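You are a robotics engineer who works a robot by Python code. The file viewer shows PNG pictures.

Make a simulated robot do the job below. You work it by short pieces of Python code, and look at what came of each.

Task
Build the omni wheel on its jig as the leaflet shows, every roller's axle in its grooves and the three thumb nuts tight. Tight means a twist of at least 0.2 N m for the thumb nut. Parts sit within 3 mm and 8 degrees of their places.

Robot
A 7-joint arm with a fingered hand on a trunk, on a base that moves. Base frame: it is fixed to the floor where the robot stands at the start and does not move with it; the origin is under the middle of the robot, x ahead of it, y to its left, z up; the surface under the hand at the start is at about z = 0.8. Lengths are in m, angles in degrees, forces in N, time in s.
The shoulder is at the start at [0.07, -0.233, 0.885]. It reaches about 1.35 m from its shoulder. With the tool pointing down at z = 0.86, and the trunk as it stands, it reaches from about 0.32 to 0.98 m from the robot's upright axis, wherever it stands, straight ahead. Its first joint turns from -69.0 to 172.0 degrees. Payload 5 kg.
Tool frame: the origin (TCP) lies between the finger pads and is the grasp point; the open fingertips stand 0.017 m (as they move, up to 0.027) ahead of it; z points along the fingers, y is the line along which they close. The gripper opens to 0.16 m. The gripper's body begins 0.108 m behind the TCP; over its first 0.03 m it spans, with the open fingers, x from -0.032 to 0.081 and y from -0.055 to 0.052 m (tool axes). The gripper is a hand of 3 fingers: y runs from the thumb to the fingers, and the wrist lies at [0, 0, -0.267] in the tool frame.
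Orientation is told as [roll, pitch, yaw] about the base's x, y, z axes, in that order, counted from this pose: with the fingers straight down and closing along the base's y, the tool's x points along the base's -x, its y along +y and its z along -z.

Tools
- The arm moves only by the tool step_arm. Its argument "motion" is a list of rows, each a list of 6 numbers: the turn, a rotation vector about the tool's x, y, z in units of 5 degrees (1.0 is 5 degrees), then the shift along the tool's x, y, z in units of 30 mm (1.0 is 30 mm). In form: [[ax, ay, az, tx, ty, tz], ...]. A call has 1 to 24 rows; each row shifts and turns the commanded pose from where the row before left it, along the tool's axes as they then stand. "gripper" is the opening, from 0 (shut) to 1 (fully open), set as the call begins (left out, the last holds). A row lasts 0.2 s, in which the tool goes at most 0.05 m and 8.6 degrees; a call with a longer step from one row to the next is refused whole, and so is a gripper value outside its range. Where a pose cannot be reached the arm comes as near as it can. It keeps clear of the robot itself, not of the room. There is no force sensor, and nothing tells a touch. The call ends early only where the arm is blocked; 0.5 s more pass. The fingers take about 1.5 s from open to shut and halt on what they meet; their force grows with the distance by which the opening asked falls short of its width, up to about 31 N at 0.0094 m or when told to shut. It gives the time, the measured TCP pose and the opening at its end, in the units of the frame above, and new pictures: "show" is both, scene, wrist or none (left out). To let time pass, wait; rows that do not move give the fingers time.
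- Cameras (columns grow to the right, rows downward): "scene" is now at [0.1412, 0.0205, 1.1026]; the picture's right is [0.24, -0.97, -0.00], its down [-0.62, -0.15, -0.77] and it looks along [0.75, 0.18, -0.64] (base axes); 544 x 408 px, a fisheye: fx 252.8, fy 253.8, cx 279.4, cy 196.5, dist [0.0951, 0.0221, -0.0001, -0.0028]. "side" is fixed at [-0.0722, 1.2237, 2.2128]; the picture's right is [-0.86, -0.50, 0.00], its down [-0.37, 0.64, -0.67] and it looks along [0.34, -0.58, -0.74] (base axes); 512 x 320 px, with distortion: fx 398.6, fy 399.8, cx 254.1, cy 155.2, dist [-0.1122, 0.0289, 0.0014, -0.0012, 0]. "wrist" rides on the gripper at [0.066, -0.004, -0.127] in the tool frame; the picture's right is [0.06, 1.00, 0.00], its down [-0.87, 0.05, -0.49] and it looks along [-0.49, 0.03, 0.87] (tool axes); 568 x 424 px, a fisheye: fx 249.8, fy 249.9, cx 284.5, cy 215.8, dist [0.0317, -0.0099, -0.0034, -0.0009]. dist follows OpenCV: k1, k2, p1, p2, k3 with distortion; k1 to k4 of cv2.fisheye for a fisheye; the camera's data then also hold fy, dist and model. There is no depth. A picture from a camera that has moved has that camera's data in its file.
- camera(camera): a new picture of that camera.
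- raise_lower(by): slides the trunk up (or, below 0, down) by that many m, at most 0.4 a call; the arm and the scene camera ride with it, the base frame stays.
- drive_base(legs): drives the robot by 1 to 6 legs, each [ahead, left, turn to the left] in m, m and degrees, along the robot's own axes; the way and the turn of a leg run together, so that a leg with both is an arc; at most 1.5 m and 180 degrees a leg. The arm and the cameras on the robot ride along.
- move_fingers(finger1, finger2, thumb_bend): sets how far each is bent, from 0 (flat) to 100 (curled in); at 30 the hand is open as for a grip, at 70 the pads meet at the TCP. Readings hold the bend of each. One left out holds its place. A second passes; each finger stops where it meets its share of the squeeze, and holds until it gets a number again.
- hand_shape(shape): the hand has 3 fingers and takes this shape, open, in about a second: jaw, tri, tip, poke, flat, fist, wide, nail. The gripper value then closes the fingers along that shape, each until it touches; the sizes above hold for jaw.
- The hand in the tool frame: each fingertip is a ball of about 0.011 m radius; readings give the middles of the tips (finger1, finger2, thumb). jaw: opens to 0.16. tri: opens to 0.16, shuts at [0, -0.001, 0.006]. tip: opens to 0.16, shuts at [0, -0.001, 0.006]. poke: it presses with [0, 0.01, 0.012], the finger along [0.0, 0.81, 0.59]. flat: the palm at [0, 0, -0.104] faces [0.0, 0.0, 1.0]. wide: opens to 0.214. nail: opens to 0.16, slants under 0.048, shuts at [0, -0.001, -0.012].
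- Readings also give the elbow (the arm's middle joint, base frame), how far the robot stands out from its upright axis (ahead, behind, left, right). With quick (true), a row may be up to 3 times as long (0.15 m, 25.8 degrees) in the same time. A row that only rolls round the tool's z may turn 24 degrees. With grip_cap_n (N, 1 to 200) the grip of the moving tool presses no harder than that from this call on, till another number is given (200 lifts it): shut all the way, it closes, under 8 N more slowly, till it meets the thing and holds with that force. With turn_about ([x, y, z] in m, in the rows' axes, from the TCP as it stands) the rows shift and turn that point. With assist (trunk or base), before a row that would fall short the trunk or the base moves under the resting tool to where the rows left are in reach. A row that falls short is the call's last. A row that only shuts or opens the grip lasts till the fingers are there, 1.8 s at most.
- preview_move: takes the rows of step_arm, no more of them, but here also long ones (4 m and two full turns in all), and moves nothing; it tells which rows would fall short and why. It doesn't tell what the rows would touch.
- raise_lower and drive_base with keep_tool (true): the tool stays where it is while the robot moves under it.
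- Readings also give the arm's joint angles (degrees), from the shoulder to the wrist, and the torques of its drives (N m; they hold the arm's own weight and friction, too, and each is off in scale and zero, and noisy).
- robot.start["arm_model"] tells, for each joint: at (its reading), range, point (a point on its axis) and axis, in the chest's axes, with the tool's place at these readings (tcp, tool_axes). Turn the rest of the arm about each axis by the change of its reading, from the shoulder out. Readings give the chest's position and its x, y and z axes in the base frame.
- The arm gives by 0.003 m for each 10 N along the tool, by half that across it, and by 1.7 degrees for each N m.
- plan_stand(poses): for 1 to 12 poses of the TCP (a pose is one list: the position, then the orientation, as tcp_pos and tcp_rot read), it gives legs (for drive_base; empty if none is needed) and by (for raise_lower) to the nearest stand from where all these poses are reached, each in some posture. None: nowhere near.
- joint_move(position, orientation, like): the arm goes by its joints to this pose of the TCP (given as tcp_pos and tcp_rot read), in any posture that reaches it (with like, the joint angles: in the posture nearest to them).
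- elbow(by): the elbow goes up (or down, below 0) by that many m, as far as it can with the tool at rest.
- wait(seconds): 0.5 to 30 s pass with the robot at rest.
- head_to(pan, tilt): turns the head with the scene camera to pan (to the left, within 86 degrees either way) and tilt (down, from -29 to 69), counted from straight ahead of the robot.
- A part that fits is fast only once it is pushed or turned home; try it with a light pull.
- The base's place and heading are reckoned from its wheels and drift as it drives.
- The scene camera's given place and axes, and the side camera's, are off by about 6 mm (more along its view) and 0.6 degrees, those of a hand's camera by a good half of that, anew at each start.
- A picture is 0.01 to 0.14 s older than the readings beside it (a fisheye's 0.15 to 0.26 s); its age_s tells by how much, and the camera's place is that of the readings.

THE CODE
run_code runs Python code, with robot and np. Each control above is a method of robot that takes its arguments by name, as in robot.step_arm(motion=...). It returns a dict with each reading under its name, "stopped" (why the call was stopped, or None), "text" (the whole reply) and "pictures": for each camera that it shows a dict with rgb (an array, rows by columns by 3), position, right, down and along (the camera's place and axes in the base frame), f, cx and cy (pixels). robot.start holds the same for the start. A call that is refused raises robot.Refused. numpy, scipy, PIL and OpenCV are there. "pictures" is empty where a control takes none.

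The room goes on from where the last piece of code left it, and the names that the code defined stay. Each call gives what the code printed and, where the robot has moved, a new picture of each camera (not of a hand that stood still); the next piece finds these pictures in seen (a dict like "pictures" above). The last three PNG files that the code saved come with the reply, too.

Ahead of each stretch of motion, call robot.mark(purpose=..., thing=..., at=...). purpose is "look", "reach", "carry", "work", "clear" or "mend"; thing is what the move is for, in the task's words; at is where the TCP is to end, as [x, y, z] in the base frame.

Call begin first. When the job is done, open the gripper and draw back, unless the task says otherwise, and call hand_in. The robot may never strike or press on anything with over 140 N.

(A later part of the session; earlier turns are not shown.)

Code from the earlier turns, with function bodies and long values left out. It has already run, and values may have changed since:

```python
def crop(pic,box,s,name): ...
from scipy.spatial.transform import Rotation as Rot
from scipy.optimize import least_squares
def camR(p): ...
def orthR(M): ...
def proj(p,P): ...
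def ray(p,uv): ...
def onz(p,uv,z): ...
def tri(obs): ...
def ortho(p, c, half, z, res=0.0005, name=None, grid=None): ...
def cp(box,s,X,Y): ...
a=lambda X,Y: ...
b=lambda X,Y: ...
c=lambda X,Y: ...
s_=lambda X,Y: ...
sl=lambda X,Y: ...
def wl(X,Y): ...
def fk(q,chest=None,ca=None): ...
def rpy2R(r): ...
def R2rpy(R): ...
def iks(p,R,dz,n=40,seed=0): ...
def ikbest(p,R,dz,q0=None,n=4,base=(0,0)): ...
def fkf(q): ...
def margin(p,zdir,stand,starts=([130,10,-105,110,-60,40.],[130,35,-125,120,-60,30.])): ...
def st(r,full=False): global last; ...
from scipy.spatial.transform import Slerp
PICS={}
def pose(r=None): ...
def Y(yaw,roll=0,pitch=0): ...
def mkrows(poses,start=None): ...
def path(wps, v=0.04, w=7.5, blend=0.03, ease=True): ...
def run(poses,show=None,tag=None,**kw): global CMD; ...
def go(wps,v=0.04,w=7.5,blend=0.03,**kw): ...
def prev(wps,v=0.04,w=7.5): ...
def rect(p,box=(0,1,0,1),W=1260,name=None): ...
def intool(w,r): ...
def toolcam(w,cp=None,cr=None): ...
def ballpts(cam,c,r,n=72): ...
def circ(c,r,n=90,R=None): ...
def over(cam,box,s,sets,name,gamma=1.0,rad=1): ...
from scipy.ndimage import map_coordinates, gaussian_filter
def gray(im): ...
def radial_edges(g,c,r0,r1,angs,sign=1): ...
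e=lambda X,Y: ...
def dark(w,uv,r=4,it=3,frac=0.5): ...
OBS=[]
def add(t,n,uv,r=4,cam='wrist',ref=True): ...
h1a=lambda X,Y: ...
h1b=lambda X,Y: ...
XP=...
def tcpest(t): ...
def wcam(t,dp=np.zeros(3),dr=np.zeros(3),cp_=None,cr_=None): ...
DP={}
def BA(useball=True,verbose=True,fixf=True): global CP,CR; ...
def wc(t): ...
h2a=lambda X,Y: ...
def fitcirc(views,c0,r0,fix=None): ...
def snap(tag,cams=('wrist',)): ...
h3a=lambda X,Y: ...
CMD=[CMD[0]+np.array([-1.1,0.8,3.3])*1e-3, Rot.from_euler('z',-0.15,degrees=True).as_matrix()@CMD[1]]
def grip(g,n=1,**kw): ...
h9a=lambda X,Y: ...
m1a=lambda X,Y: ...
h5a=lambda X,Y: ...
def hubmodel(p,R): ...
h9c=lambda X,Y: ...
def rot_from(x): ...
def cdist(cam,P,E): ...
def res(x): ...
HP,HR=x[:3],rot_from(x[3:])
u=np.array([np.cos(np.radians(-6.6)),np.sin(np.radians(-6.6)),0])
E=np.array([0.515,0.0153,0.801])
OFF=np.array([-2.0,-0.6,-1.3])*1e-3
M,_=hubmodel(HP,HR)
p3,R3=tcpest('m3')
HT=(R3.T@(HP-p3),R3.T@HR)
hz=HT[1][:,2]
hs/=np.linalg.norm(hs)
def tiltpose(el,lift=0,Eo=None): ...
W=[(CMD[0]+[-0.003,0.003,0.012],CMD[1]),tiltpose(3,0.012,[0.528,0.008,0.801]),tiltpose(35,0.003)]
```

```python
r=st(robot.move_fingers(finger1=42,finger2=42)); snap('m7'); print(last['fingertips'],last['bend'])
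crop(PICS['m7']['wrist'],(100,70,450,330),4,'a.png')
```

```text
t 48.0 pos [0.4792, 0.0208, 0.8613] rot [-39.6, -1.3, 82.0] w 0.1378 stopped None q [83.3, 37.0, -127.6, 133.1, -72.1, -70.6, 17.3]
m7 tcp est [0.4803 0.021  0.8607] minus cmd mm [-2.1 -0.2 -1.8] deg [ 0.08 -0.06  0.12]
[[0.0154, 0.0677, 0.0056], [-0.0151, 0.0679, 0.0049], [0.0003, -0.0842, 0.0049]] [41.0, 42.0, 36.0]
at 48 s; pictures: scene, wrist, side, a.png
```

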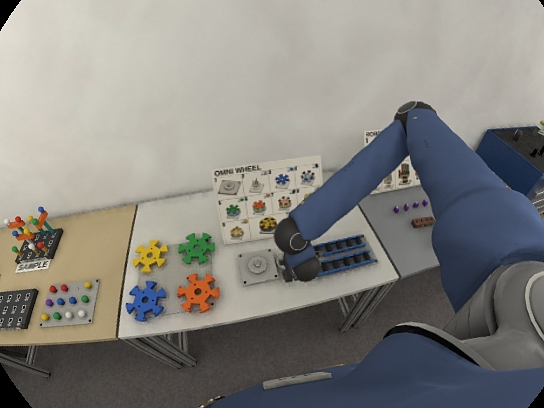

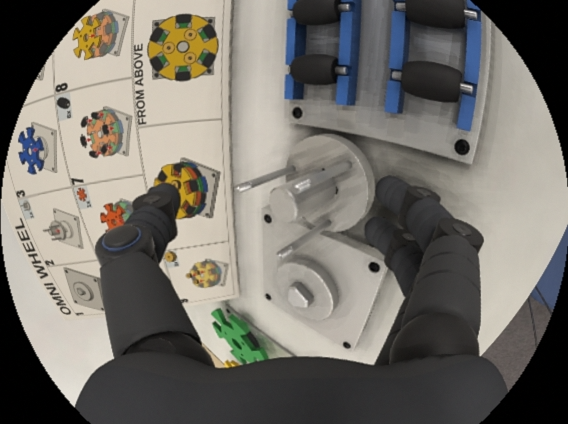

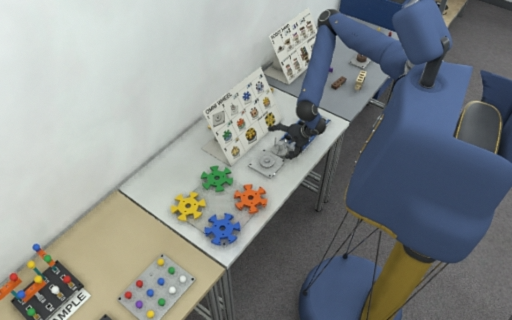

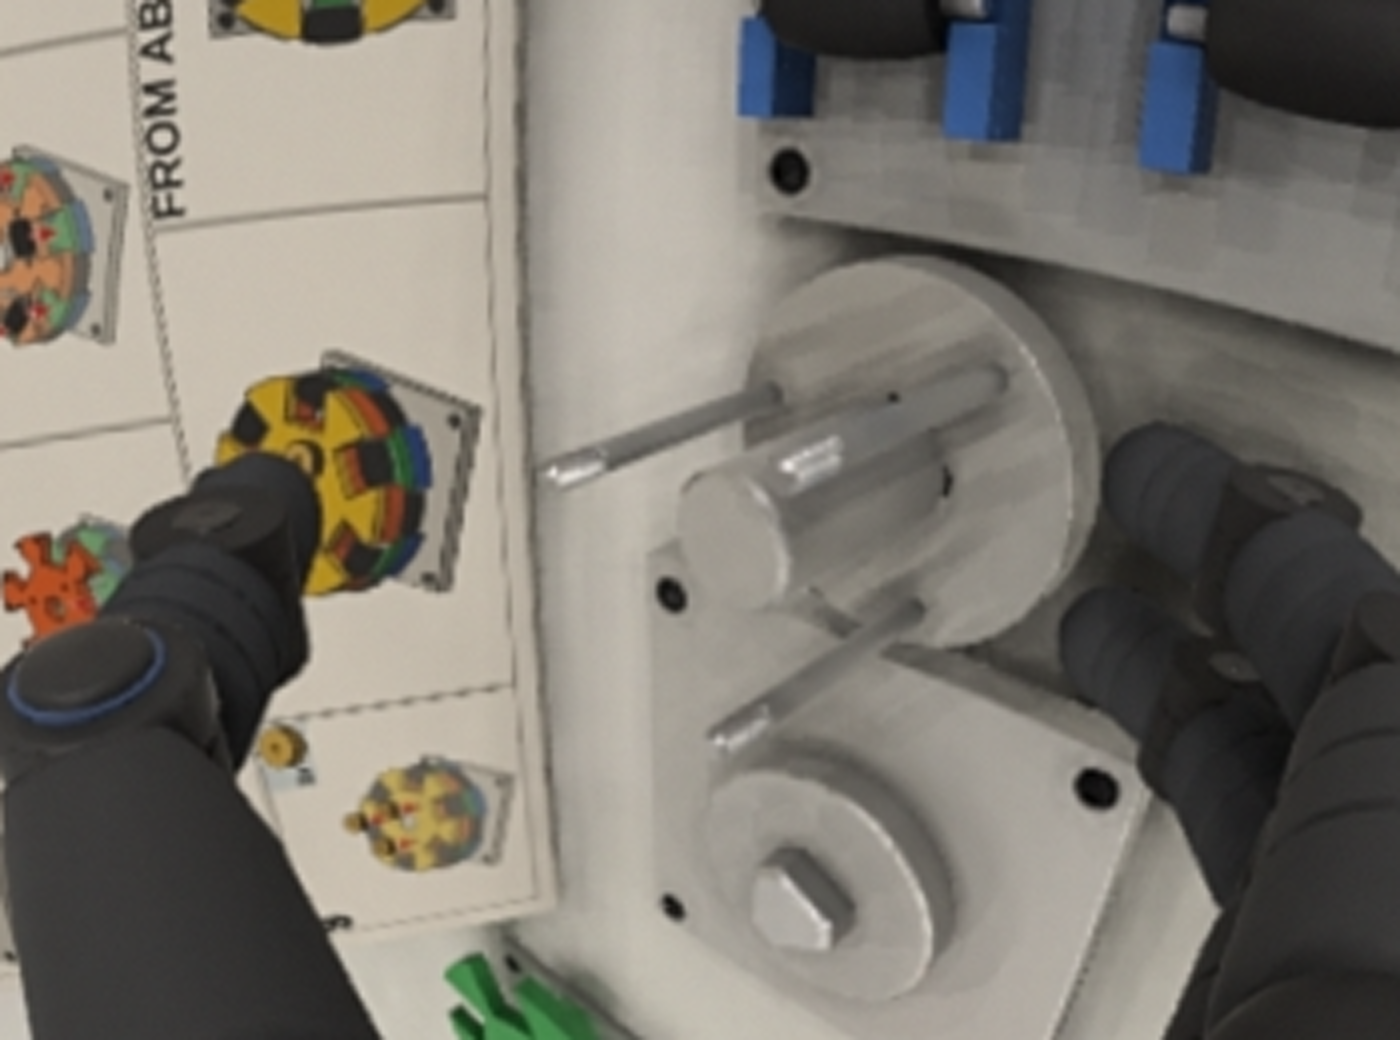

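```python
m7a=lambda X,Y:cp((100,70),4,X,Y)
for n,q,r in [('rFL',(790,171),7),('jFR',(672,594),6),('jNR',(1097,788),7),('jFL',(673,906),4.5)]: add('m7',n,m7a(*q),r)
add('m7','rNL',(462,147),10)
m3a=lambda X,Y:cp((150,90),5,X,Y)
add('m3','rFL',m3a(815,364),7);add('m3','jFR',m3a(779,962),7);add('m3','rNL',(422,150.5),6)
XP['rFL']=[0.515,-0.036,0.806]
BA()
cam=wc('m7')
Et=np.array([m7a(*q) for q in [(750,375),(790,305),(850,264),(1000,310),(1050,380),(1073,470),(1062,560),(1010,625),(950,648)]])
def res(x):
    R=Rot.from_euler('z',x[2],degrees=True).as_matrix(); p=np.array([x[0],x[1],x[3]]); M,tips=hubmodel(p,R)
    o=list((proj(cam,tips)-np.array([m7a(550,477),m7a(718,742),m7a(785,468)])).ravel())
    o+=list(proj(cam,p+[0,0,0.056])[0]-m7a(728,540))
    o+=list(cdist(cam,circ([0,0,0.012],0.038,720)+p,Et))
    return o
s=least_squares(res,[0.478,0.02,-20,0.8005],x_scale=[1e-3,1e-3,1,1e-3],loss='soft_l1'); print(s.x,np.round(s.fun,1))
HP=np.array([s.x[0],s.x[1],s.x[3]]); HA=s.x[2]
over(cam,(220,120,400,280),7,hubmodel(HP,Rot.from_euler('z',HA,degrees=True).as_matrix())[0],'a.png');
```

```text
cam off mm [ 5.9 -3.7 -8.7] +- [0.3 0.4 0.6] rot [-0.05  0.16 -0.05] +- [0.07 0.08 0.08] r [0.0102 0.0118] cost 41.5
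foot [ 0.7673 -0.2176  0.8023] [0.4 0.7 1.6]
jFL [0.5621 0.1748 0.8131] [0.5 0.5 0.8]
jFR [0.5494 0.0636 0.8122] [0.4 0.4 0.7]
jNL [0.4509 0.1877 0.8127] [0.5 0.6 0.8]
jNR [0.438  0.0765 0.8119] [0.4 0.5 0.7]
n1 [ 0.686  -0.2684  0.8148] [0.5 0.6 2. ]
n2 [ 0.7419 -0.3676  0.8139] [0.5 0.6 3.2]
n3 [0.8688 0.0542 0.8155] [0.8 1.7 1.6]
rFL [ 0.5129 -0.0361  0.8057] [0.4 0.4 0.8]
rNL [ 0.3913 -0.0221  0.8053] [0.4 0.4 0.8]
h1 [-0.5  0.   0.6] [0.08 0.03 0.03] px 0.15
h2 [-0.5  0.3 -1.1] [-0.1   0.03  0.02] px 0.21
h3 [0.  1.3 1.4] [ 0.09  0.   -0.01] px 0.11
h5 [-0.1 -0.8 -0.6] [-0.01 -0.01  0.02] px 0.05
h7 [ 0.7 -0.7 -0.1] [-0.02 -0.01 -0.02] px 0.12
h8 [ 0.1 -0.9 -0.6] [-0.08 -0.03  0.1 ] px 0.17
h9 [ 0.4  0.8 -0. ] [ 0.02 -0.02  0.01] px 0.16
m1 [-0.1  1.1 -0. ] [ 0.02  0.06 -0.29] px 0.28
m3 [-0.1  0.4  0.3] [ 0.02 -0.01  0.07] px 0.18
m7 [ 0.6 -0.8 -0.3] [-0.01 -0.01  0.06] px 0.09
s0 [-1.8 -3.6  0.3] [-0.01  0.02  0.06] px 0.07
s1 [-0.5 -0.4  0.3] [-0.03  0.05  0.04] px 0.1
[  0.4855   0.0178 -18.9755   0.8037] [-0.5 -0.2  1.2  1.4  3.6 -0.1  2.1  0.1  3.4  3.1  0.2  1.2  0.6  0.2  0.5  0.2  0.2]
at 48 s; pictures: a.png
```

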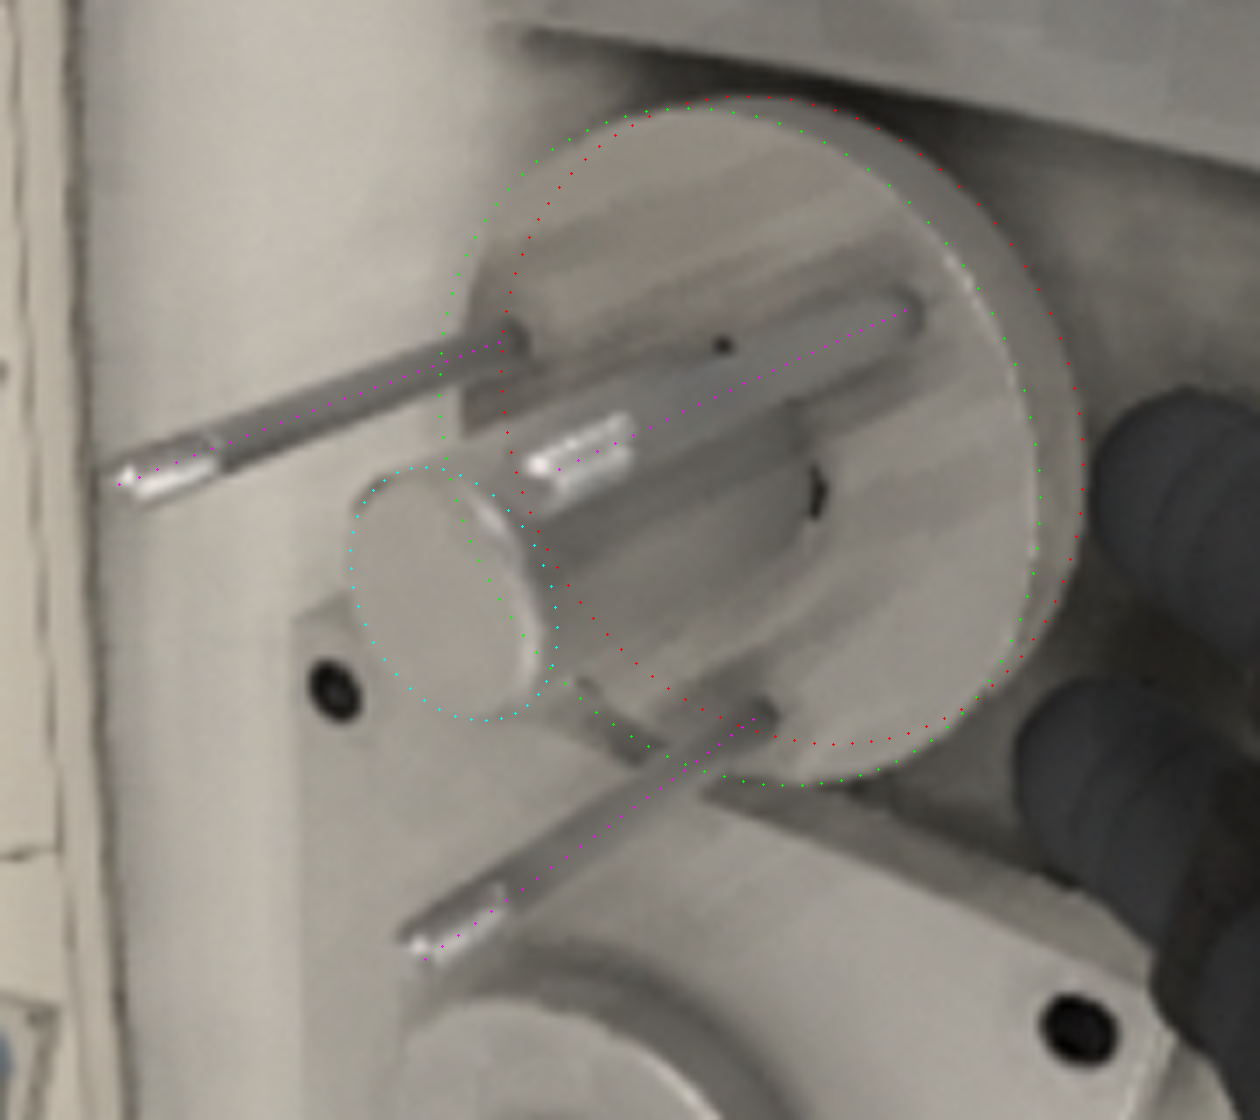

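```python
robot.mark(purpose='mend',thing='hub',at=[0.484,0.019,0.85])
Rh=Slerp([0,1],Rot.from_matrix([CMD[1],Y(11)]))(0.35).as_matrix()
go([(CMD[0]+[-0.006,0,0.02],CMD[1]),(np.array([0.478,0.02,0.915]),Rh)],v=0.025,w=8,blend=0.01)
go([(np.array([0.484,0.019,0.90])-OFF,Y(11)),(np.array([0.484,0.019,0.872])-OFF,Y(11))],v=0.02,w=8,blend=0.01,gripper=0.46,tag='m8')
print(last['fingertips'])
over(wc('m8'),(170,80,420,300),5,hubmodel(HP,Rot.from_euler('z',HA,degrees=True).as_matrix())[0],'a.png');
```

```text
t 50.4 pos [0.4756, 0.0177, 0.9118] rot [-25.9, -6.4, 57.7] w 0.1347 stopped None q [95.3, 33.4, -127.4, 134.9, -76.1, -43.9, 46.6]
   err mm [-2.4 -2.3 -3.2] deg [-0.14  0.08  0.45]
t 52.7 pos [0.4831, 0.0203, 0.8715] rot [0.1, 0.0, 11.1] w 0.0724 stopped None q [90.2, 43.1, -118.4, 120.3, -65.1, -13.9, 62.9]
   err mm [-2.9  0.7 -1.8] deg [0.1  0.02 0.1 ]
m8 tcp est [0.484  0.0198 0.8717] minus cmd mm [-2.   0.2 -1.6] deg [ 0.06 -0.03  0.12]
[[0.0144, 0.0466, 0.0061], [-0.0143, 0.0464, 0.0057], [-0.0001, -0.0478, 0.0054]]
at 53 s; pictures: scene, wrist, side, a.png
```

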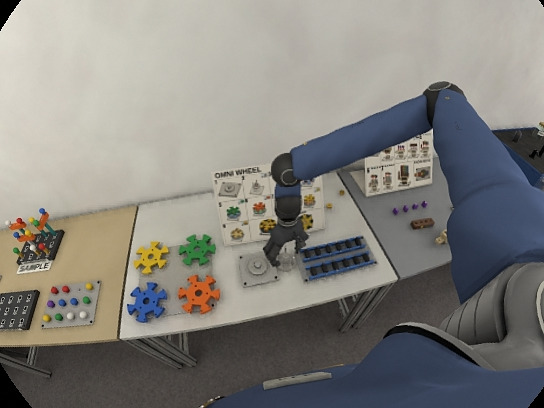

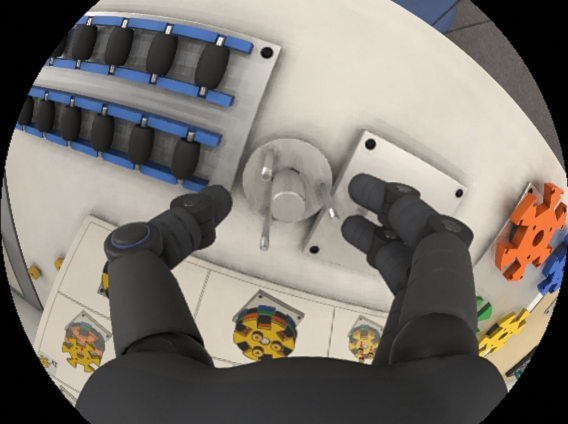

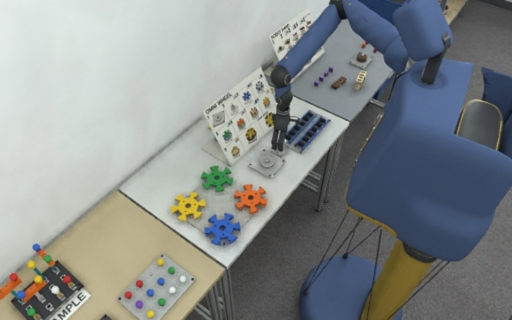

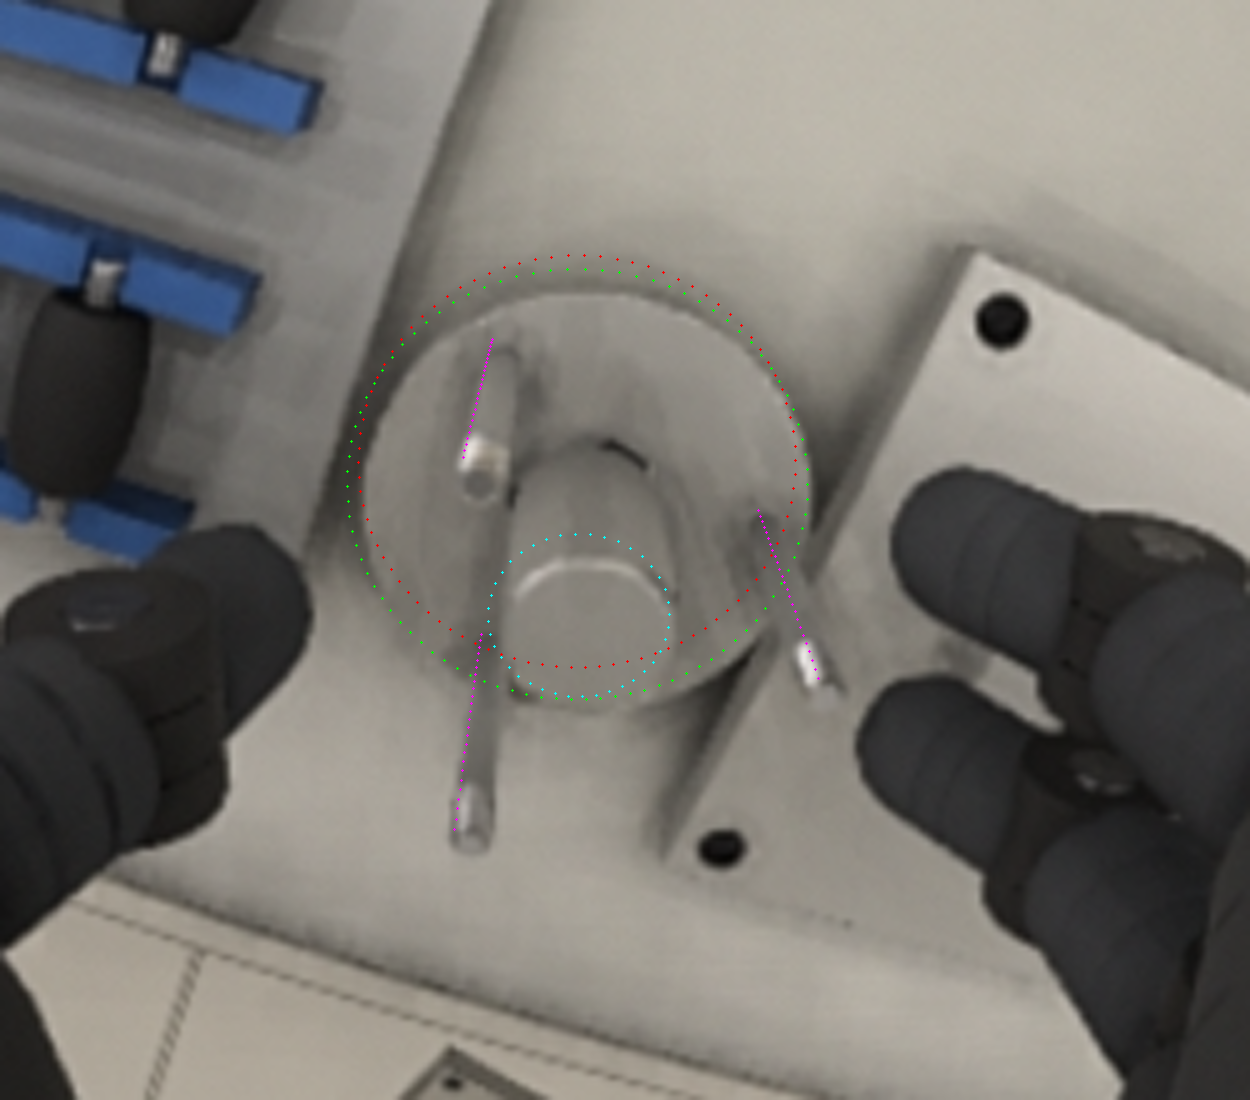

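```python
m8a=lambda X,Y:cp((170,80),5,X,Y)
add('m8','jNR',m8a(1002,321),8);add('m8','jFR',m8a(722,849),7);add('m8','rNL',(266.5,52),8);add('m8','jNL',(459,193),6)
BA(verbose=False)
E8=radial_edges(gaussian_filter(gray(PICS['m8']['wrist']['rgb']),.5),m8a(587,497),37,48,list(range(-200,20,6)),-1)
views={'m7':[m7a(550,477),m7a(718,742),m7a(785,468)],'m8':[m8a(470,838),m8a(824,696),m8a(479,484)]}
post={'m7':m7a(728,540),'m8':m8a(588,634)}; EE={'m7':Et,'m8':E8}
def res(x):
    o=[]
    for t in views:
        cam=wc(t); a=np.radians(x[2]+np.array([0,120,240]))
        o+=list((proj(cam,np.c_[x[0]+x[3]*np.cos(a),x[1]+x[3]*np.sin(a),[x[4]]*3])-views[t]).ravel()*(0.5 if t=='m7' else 1))
        o+=list((proj(cam,[x[0],x[1],x[5]])[0]-post[t]))
        o+=list((np.linalg.norm(onz(cam,EE[t],x[6])[:,:2]-x[:2],axis=1)-x[7])*700)
    return o
s=least_squares(res,[0.486,0.019,-19,0.03,0.87,0.857,0.812,0.038],loss='soft_l1',f_scale=0.5,x_scale=[1e-3,1e-3,1,1e-3,1e-3,1e-3,1e-3,1e-3]); print(s.x,np.round(s.fun,1))
HP=np.array([s.x[0],s.x[1],s.x[6]-0.012]); HA=s.x[2]
cam=wc('m8'); over(cam,(220,120,360,260),8,hubmodel(HP,Rot.from_euler('z',HA,degrees=True).as_matrix())[0],'a.png');
def tcpb(t):
    p,R=tcpest(t); d=DP.get(t,np.zeros(6)); return p+d[:3],Rot.from_rotvec(d[3:]).as_matrix()@R
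p,R=tcpb('m8'); print(p,R2rpy(R),'hub in tool',R.T@(HP-p))
```

```text
cam off mm [ 5.9 -3.8 -8.7] +- [0.3 0.4 0.6] rot [-0.06  0.17 -0.05] +- [0.07 0.07 0.08] r [0.0102 0.0118] cost 42.5
[  0.4901   0.0203 -18.8123   0.0303   0.8683   0.856    0.808    0.0384] [ 0.2  0.1  0.4 -0.3  1.   0.1  0.7  0.2 -1.3 -1.   0.5  1.2  0.9  0.7  1.2  1.3  1.5 -0.   1.  -0.1  0.1  0.   0.2  0.5  1.2  0.4  0.2  0.1 -0.1 -0.   0.1
 -0.3 -0.1 -0.1  0.   0.2  0.2 -0.1 -0.3 -0.1 -0.2 -0.3 -0.4 -0.5 -0.5 -0.2 -0.4 -0.3 -0.2 -0.3 -0.3 -0.1 -0.2 -0.2  0.1  0.   0.2  0.3  0.1  0.2  0.2  0.1]
[0.484  0.0194 0.8714] [ 0.0396 -0.0352 11.1318] hub in tool [-0.0061 -0.0003  0.0754]
at 53 s; pictures: a.png
```

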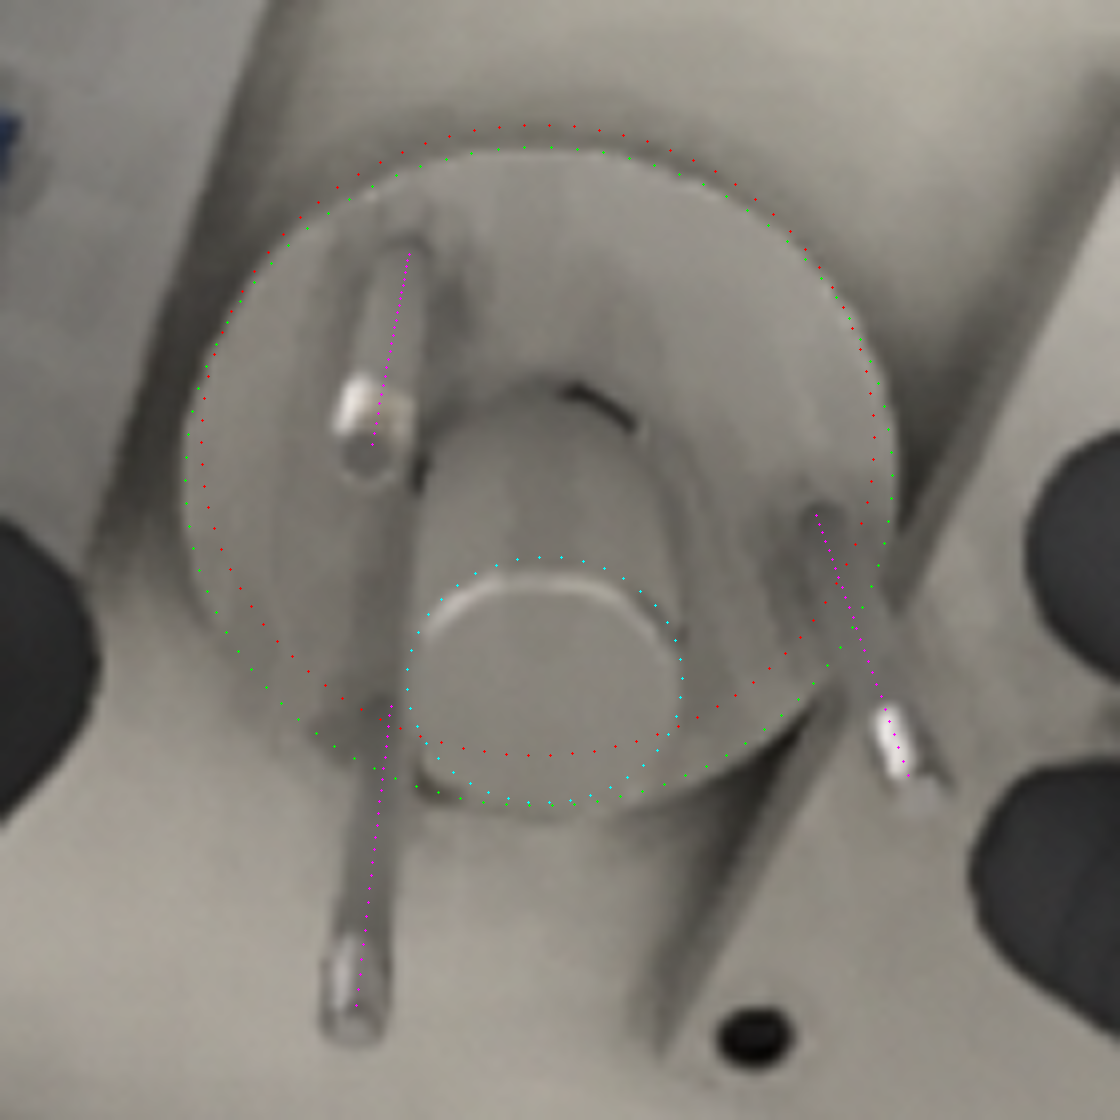

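```python
Rn=Y(11.2-0.12); tg=np.array([HP[0],HP[1],0.849])-Rn[:,1]*0.003
go([(CMD[0]+(tg-p),Rn)],v=0.012,tag='m9')
cam=toolcam(PICS['m9']['wrist'])
ht=np.array([0,0.003,0.849-0.798]); 
def hubm(p,R):
    a=np.radians([0,120,240]); tips=np.c_[0.03*np.cos(a),0.03*np.sin(a),[0.070]*3]
    L=[circ([0,0,0.010],0.0382),circ([0,0,0.058],0.0115,40),np.vstack([np.linspace(t*[1,1,0]+[0,0,0.010],t,25) for t in tips])]
    return [q@R.T+p for q in L],tips@R.T+p
RH=np.array([[0,1,0],[1,0,0],[0,0,-1.]]).T
over(cam,(200,120,400,290),6,hubm(ht,RH)[0]+[ballpts(cam,f,r_) for f,r_ in zip(last['fingertips'],(.0102,.0102,.0118))],'a.png');
```

```text
t 53.6 pos [0.4906, 0.017, 0.8496] rot [0.1, 0.0, 11.1] w 0.0724 stopped None q [88.4, 42.7, -118.6, 118.0, -63.8, -14.8, 60.9]
   err mm [-2.1 -0.6 -1.3] deg [0.1  0.02 0.02]
m9 tcp est [0.4914 0.0171 0.8498] minus cmd mm [-1.3 -0.5 -1.1] deg [0.11 0.02 0.01]
at 54 s; pictures: scene, wrist, side, a.png
```

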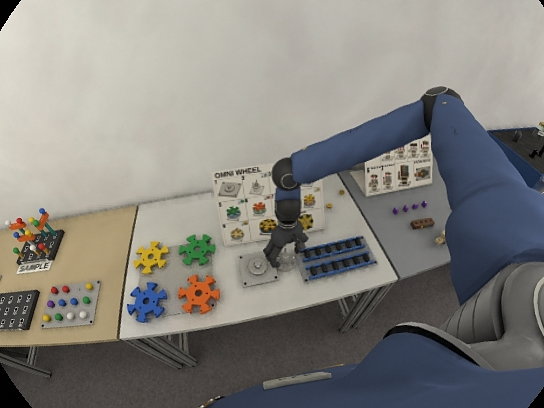

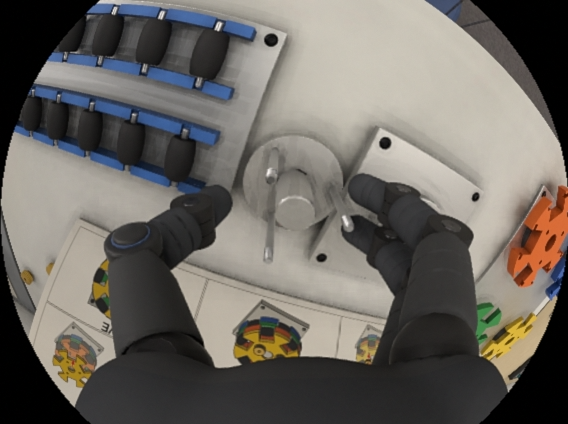

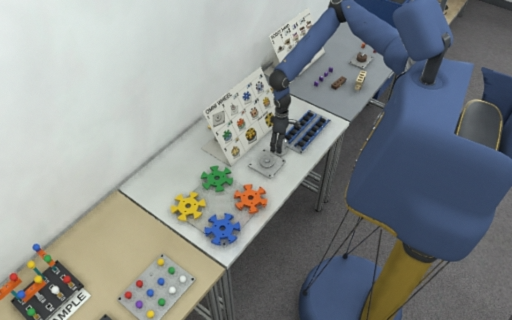

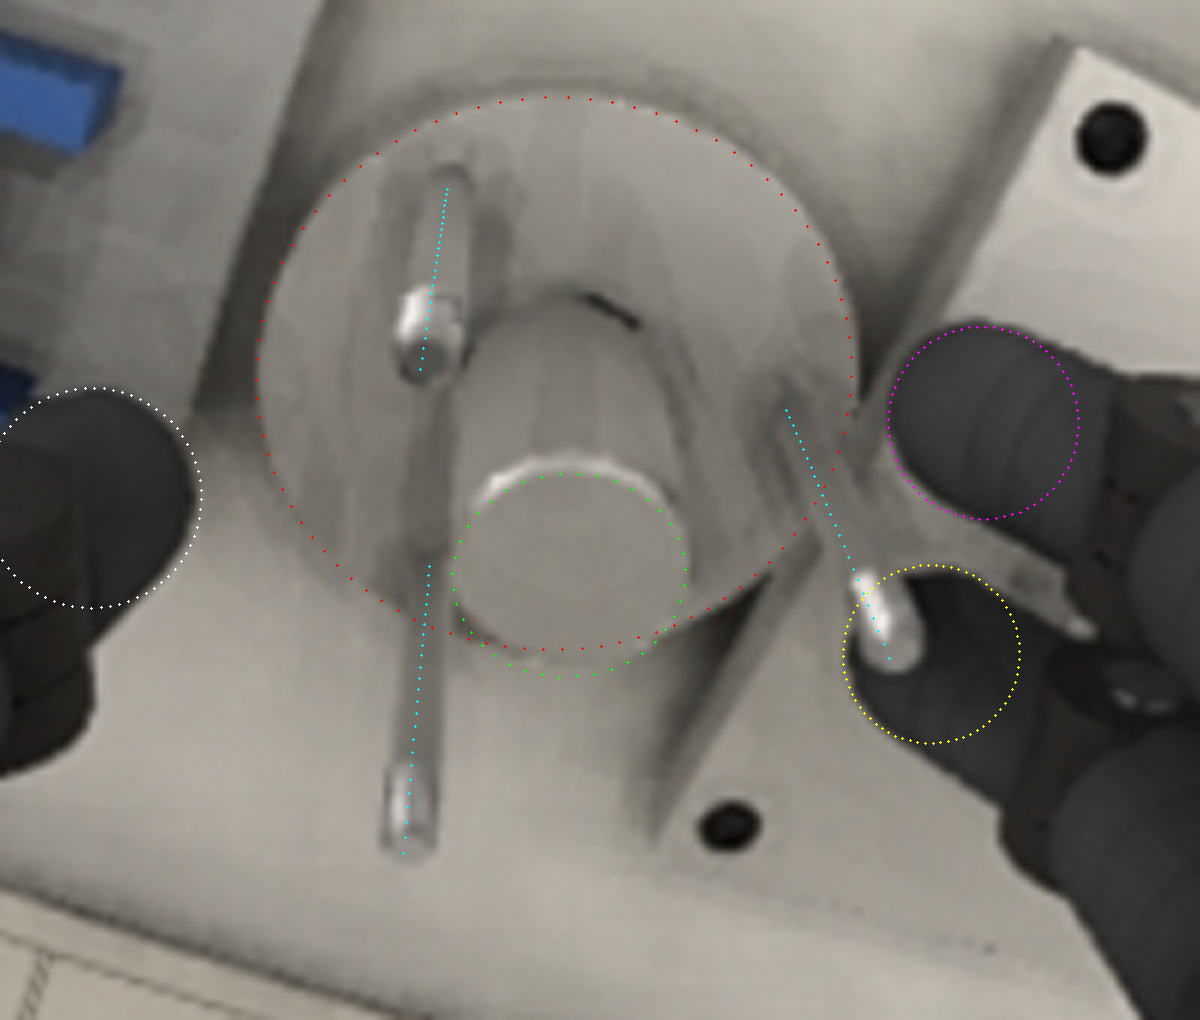

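```python
grip(0.0,6,tag='m10'); print(last['fingertips'],last['joint torques'])
cam=toolcam(PICS['m10']['wrist'])
over(cam,(200,120,400,290),6,hubm(ht,RH)[0],'a.png',0.8);
```

```text
t 57.3 pos [0.4904, 0.0168, 0.8494] rot [0.2, 0.0, 11.1] w 0.0139 stopped None q [88.3, 42.8, -118.6, 118.0, -63.8, -14.8, 60.9]
   err mm [-2.3 -0.8 -1.5] deg [0.2  0.04 0.02]
m10 tcp est [0.4911 0.0169 0.8496] minus cmd mm [-1.5 -0.7 -1.3] deg [0.19 0.02 0.01]
[[0.0153, 0.0188, 0.0062], [-0.0153, 0.0159, 0.0061], [-0.0001, -0.0158, 0.0032]] [39.43, 1.22, 20.91, 0.06, 0.08, -0.28, 0.17]
at 57 s; pictures: scene, wrist, side, a.png
```

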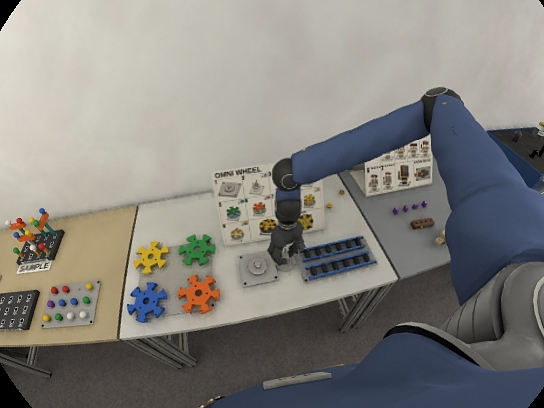

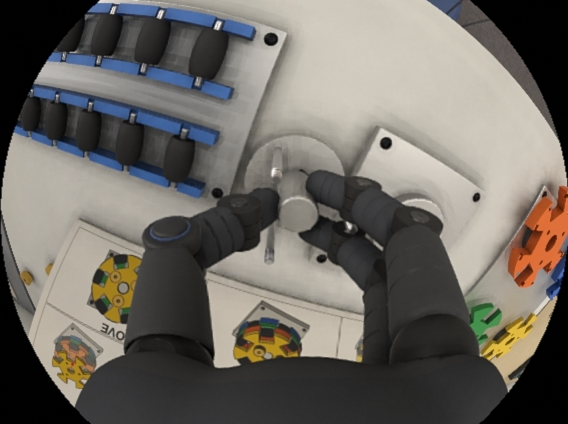

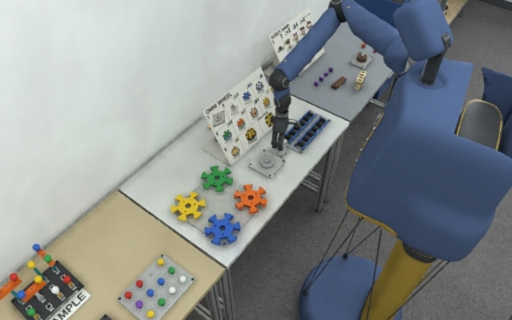

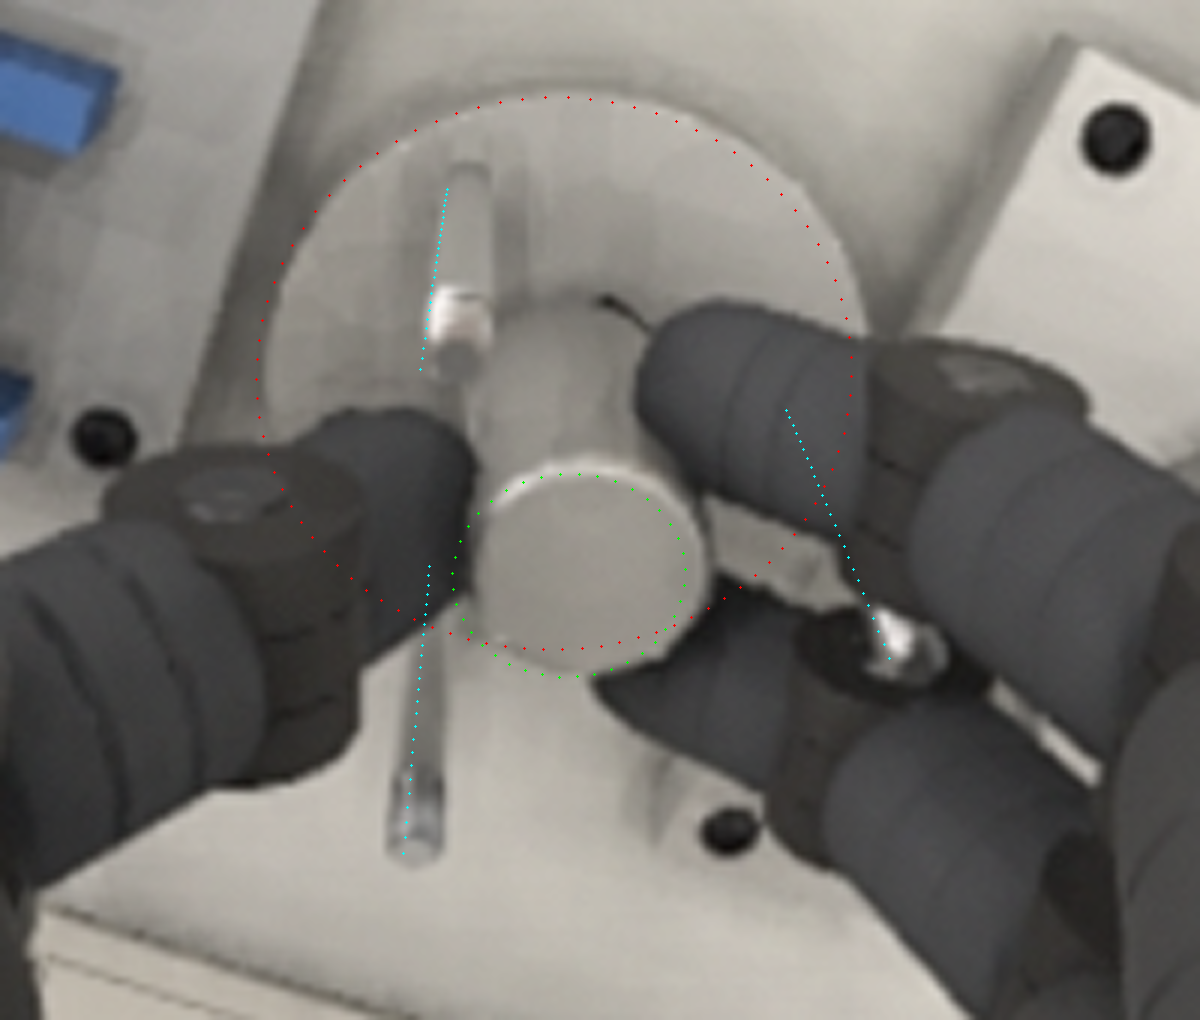

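```python
h8b=lambda X,Y:cp((430,60),8,X,Y)
JS=np.array([XP[n] for n in ('jFL','jFR','jNR','jNL')]); JC=JS.mean(0); d=(JS[0]+JS[1]-JS[2]-JS[3]); d2=(JS[0]+JS[3]-JS[1]-JS[2]); JA=(np.degrees(np.arctan2(d[1],d[0]))+np.degrees(np.arctan2(d2[1],d2[0]))-90)/2
print(JC,JA,np.linalg.norm(d)/2,np.linalg.norm(d2)/2)
Ep9=np.array([h9a(*q) for q in [(513,600),(530,535),(580,482),(660,461),(740,478),(795,525),(522,660)]])
Ep8=np.array([h8b(*q) for q in [(345,620),(370,520),(440,425),(520,398),(620,455),(668,580),(640,730),(560,840),(480,868),(400,830),(355,730)]])
print('pedestal',fitcirc([(wc('h9'),Ep9),(wc('h8'),Ep8)],[0.5,0.126,0.823],0.033))
print('key',tri([(wc('h9'),h9a(665,632)),(wc('h8'),h8b(563,658)),(wc('m7'),m7a(792,908))]))
for q9,q8 in [((652,580),(590,577)),((622,600),(555,572))]: print(tri([(wc('h9'),h9a(*q9)),(wc('h8'),h8b(*q8))]))
robot.mark(purpose='carry',thing='hub',at=[float(JC[0]),float(JC[1]),0.873])
Rn=Y(JA+30-1.0); tg=np.array([JC[0],JC[1],0.895])-Rn[:,1]*0.0047
go([(CMD[0]+[0,0,0.05],CMD[1]),(tg-OFF,Rn)],v=0.025,blend=0.012,tag='p1'); print(last['fingertips'])
cam=toolcam(PICS['p1']['wrist'])
over(cam,(160,40,440,290),5,hubm(ht,RH)[0],'a.png',0.8);
```

```text
[0.5001 0.1257 0.8126] -6.6032039595737615 0.11206977622743176 0.11191262056648153
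pedestal (array([0.5002, 0.1261, 0.8233, 0.0338]), np.float64(0.3183550890787437))
key (array([0.5003, 0.1256, 0.8325]), [array([-0. , -0.5]), array([-0.6, -0.2]), array([-0.9,  0.4])])
(array([0.4896, 0.1304, 0.8342]), [array([-0., -0.]), array([0., 0.])])
(array([0.4886, 0.123 , 0.8343]), [array([-0.4, -0.7]), array([0.1, 0.6])])
t 59.4 pos [0.5012, 0.1209, 0.8947] rot [-0.1, 0.2, 22.4] w 0.0136 stopped None q [91.7, 32.2, -115.1, 118.5, -68.1, -10.1, 61.5]
   err mm [-2.7 -1.  -1.6] deg [-0.17  0.15  0.  ]
p1 tcp est [0.5017 0.1212 0.8947] minus cmd mm [-2.2 -0.7 -1.6] deg [-0.16  0.14  0.02]
[[0.0153, 0.0188, 0.0062], [-0.0153, 0.0159, 0.0061], [-0.0001, -0.0158, 0.0032]]
at 59 s; pictures: scene, wrist, side, a.png
```

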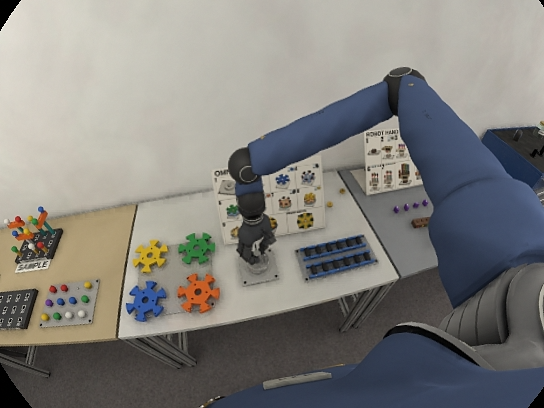

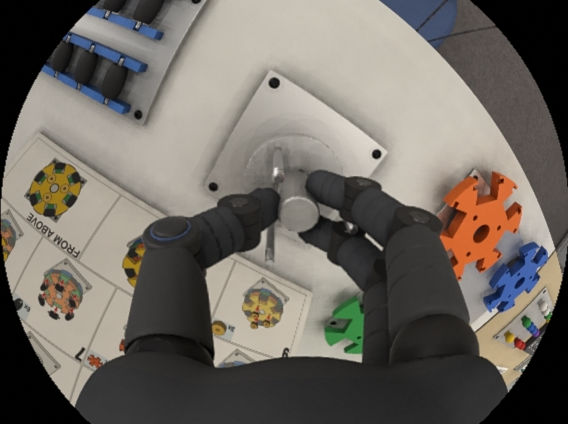

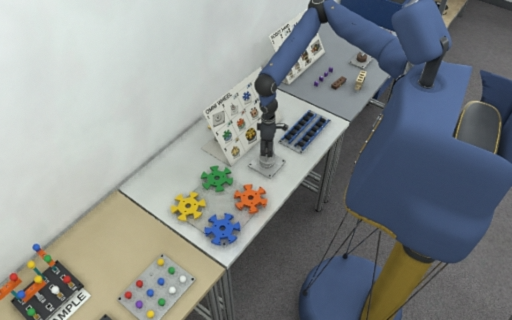

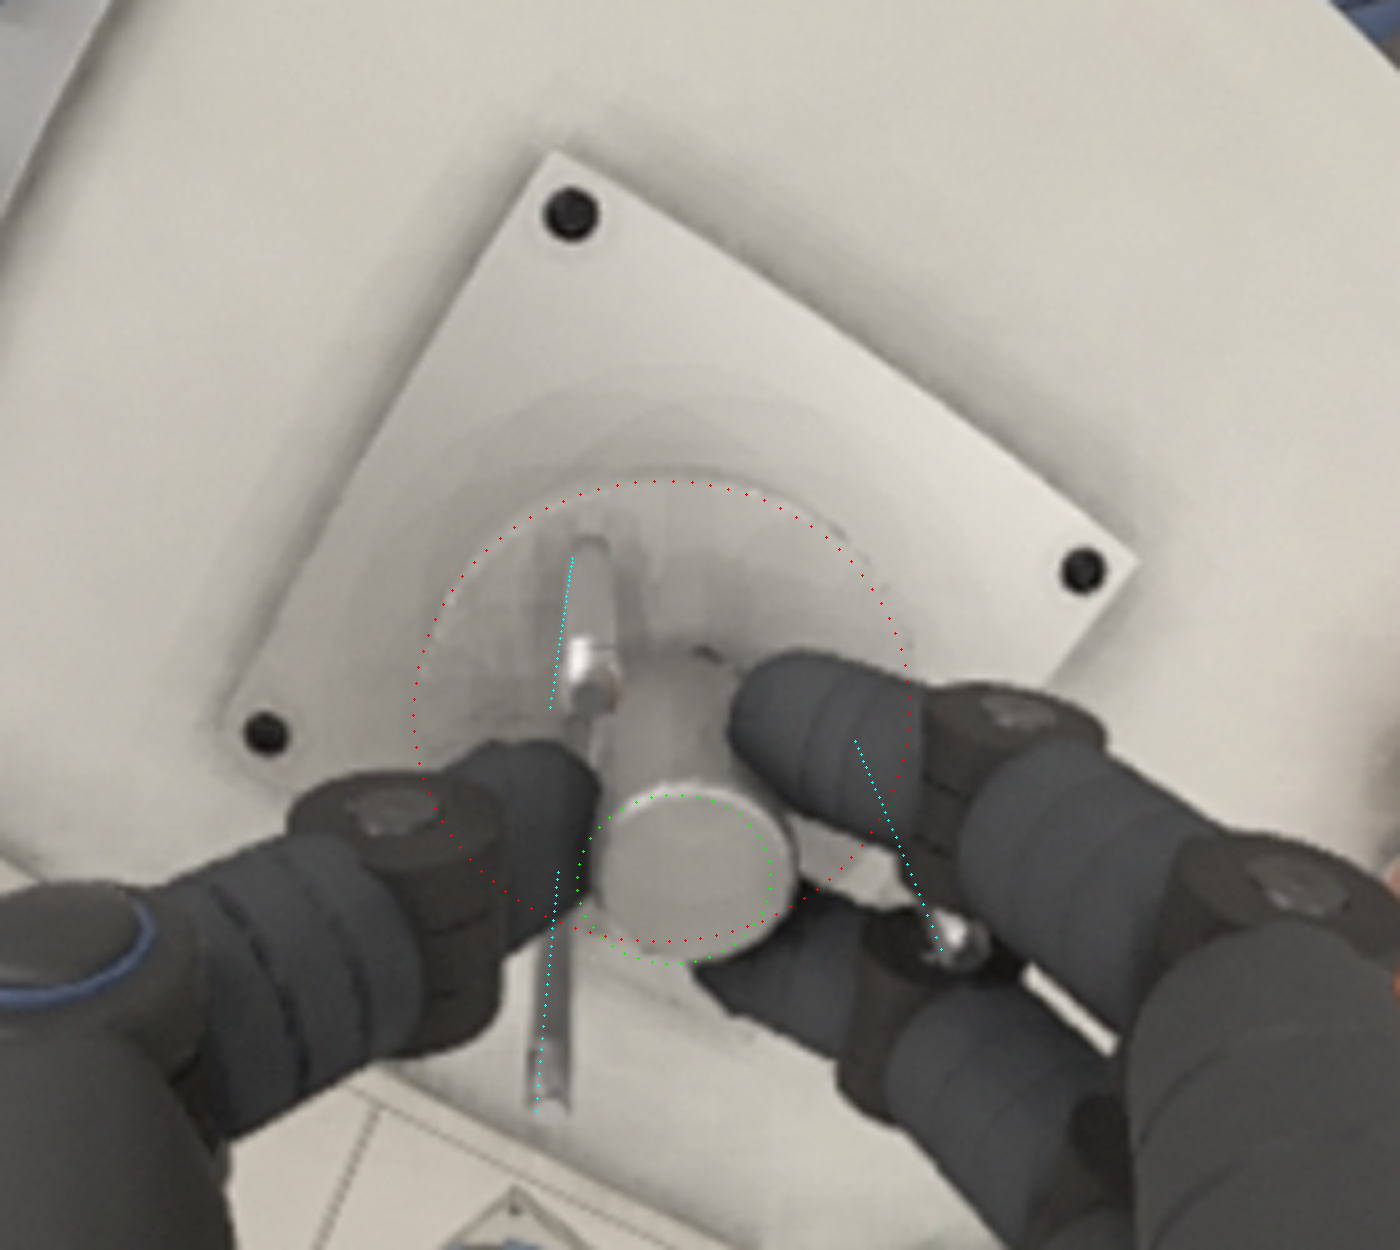

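```python
LM=['jFL','jFR','jNL','jNR','rFL','rNL']
def autoadd(t,names=None,rad=0.0042,tol=3.0,verbose=True):
    w=PICS[t]['wrist']; cam=wc(t); g=gray(w['rgb']); got=[]
    OBS[:]=[o for o in OBS if not(o[0]==t and o[2] in (names or LM))]
    for n in (names or LM):
        u=proj(cam,XP[n])[0]
        if not(8<u[0]<560 and 8<u[1]<416) or np.hypot(u[0]-284.5,u[1]-215.8)>268: continue
        rp=np.linalg.norm(proj(cam,circ(XP[n],rad,12))-u,axis=1).max(); r=rp+2.5
        v=dark(w,u,r,it=5)
        ring=map_coordinates(g,[v[1]+(rp+2)*np.sin(np.arange(24)*np.pi/12),v[0]+(rp+2)*np.cos(np.arange(24)*np.pi/12)],order=1,mode='nearest'); c0=map_coordinates(g,[[v[1]],[v[0]]],order=1)[0]
        if np.linalg.norm(v-u)<tol and ring.min()>c0+25 and ring.min()>0.55*np.median(ring): OBS.append((t,'wrist',n,v)); got.append((n,np.round(v-u,1)))
    if verbose: print(t,got)
    return got
def locate(t,verbose=True):
    ob=[o for o in OBS if o[0]==t and o[2] in XP]
    def res(d):
        cam=wcam(t,d[:3],d[3:]); return np.r_[np.ravel([proj(cam,XP[o[2]])[0]-o[3] for o in ob])/0.15,d[:3]/0.0008,d[3:]/np.radians([0.08,0.08,0.12])]
    s=least_squares(res,np.zeros(6),x_scale=1e-3,loss='soft_l1',f_scale=2); DP[t]=s.x
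    p,R=tcpb(t)
    if verbose: print(t,'tcp',p,np.round(R2rpy(R),2),'minus cmd',np.round((p-PICS[t]['cmd'][0])*1e3,1) if 'cmd' in PICS[t] else '','px',np.round(np.abs(s.fun[:-6]).max()*.15,2) if ob else None)
    return p,R
autoadd('p1'); p,R=locate('p1')
p1a=lambda X,Y:cp((160,40),5,X,Y); m10a=lambda X,Y:cp((200,120),6,X,Y)
cam=toolcam(PICS['p1']['wrist'])
tipsu=np.array([p1a(960,946),p1a(592,694),p1a(550,1106)])
Ef=np.array([p1a(*q) for q in [(447,603),(485,548),(560,500),(665,479),(780,502),(845,543),(893,605),(912,670)]])
Em=radial_edges(gaussian_filter(gray(PICS['m10']['wrist']['rgb']),.5),m10a(566,375),42,54,list(range(-185,-10,8)),-1)
def res(x):
    Rr=Rot.from_rotvec(x[3:]).as_matrix()@RH; M,tips=hubm(x[:3],Rr)
    o=list((proj(cam,tips)-tipsu).ravel())+list(proj(cam,x[:3]+Rr[:,2]*0.0565)[0]-p1a(692,872))
    C=circ([0,0,0.010],0.0382,1440)@Rr.T+x[:3]
    o+=list(cdist(cam,C,Ef))+list(cdist(cam,C,Em)*.5)+list(proj(cam,x[:3]+Rr@[-0.015,0.026,0.010])[0]-p1a(590,552))+[(x[2]-0.051)/0.001]
    return o
print(hubm(ht,RH)[1])
s=least_squares(res,np.r_[ht,0,0,0],x_scale=[1e-3]*3+[0.01]*3,loss='soft_l1',f_scale=0.5); print(s.x[:3],np.degrees(s.x[3:]),np.round(s.fun,1))
Rr=Rot.from_rotvec(s.x[3:]).as_matrix()@RH; HT=(s.x[:3],Rr)
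over(cam,(220,120,380,280),7,hubm(*HT)[0],'a.png',0.8)
print('hub world',p+R@HT[0],Rot.from_matrix(R@Rr).as_euler('xyz',degrees=True),'want',JC,JA+120)
```

```text
p1 [('jFR', array([ 0.6, -0.4])), ('jNL', array([0.1, 0.1])), ('jNR', array([0.6, 0.2])), ('rFL', array([ 0.9, -0.5]))]
p1 tcp [0.5017 0.1209 0.8956] [-0.14  0.19 22.53] minus cmd [-2.2 -1.  -0.7] px 0.11
[[ 0.     0.033 -0.019]
 [ 0.026 -0.012 -0.019]
 [-0.026 -0.012 -0.019]]
[0.0006 0.0039 0.0509] [ 1.5367 -0.404   2.5477] [ 0.4  0.5 -0.4  0.1 -0.1 -0.4  0.5 -0.3  0.4  1.1  0.4  0.4  0.5  0.1  0.2  0.2  0.1  0.   0.1  0.1  0.1  0.1  0.3  0.1  0.   0.1  0.3  0.3  0.1  0.   0.1
  0.2  0.1  0.2  0.5  0.5  0.7  0.7 -0.2 -0.4 -0.1]
hub world [0.4995 0.1241 0.8447] [ -0.2496   1.6759 109.9814] want [0.5001 0.1257 0.8126] 113.39679604042624
at 59 s; pictures: a.png
```

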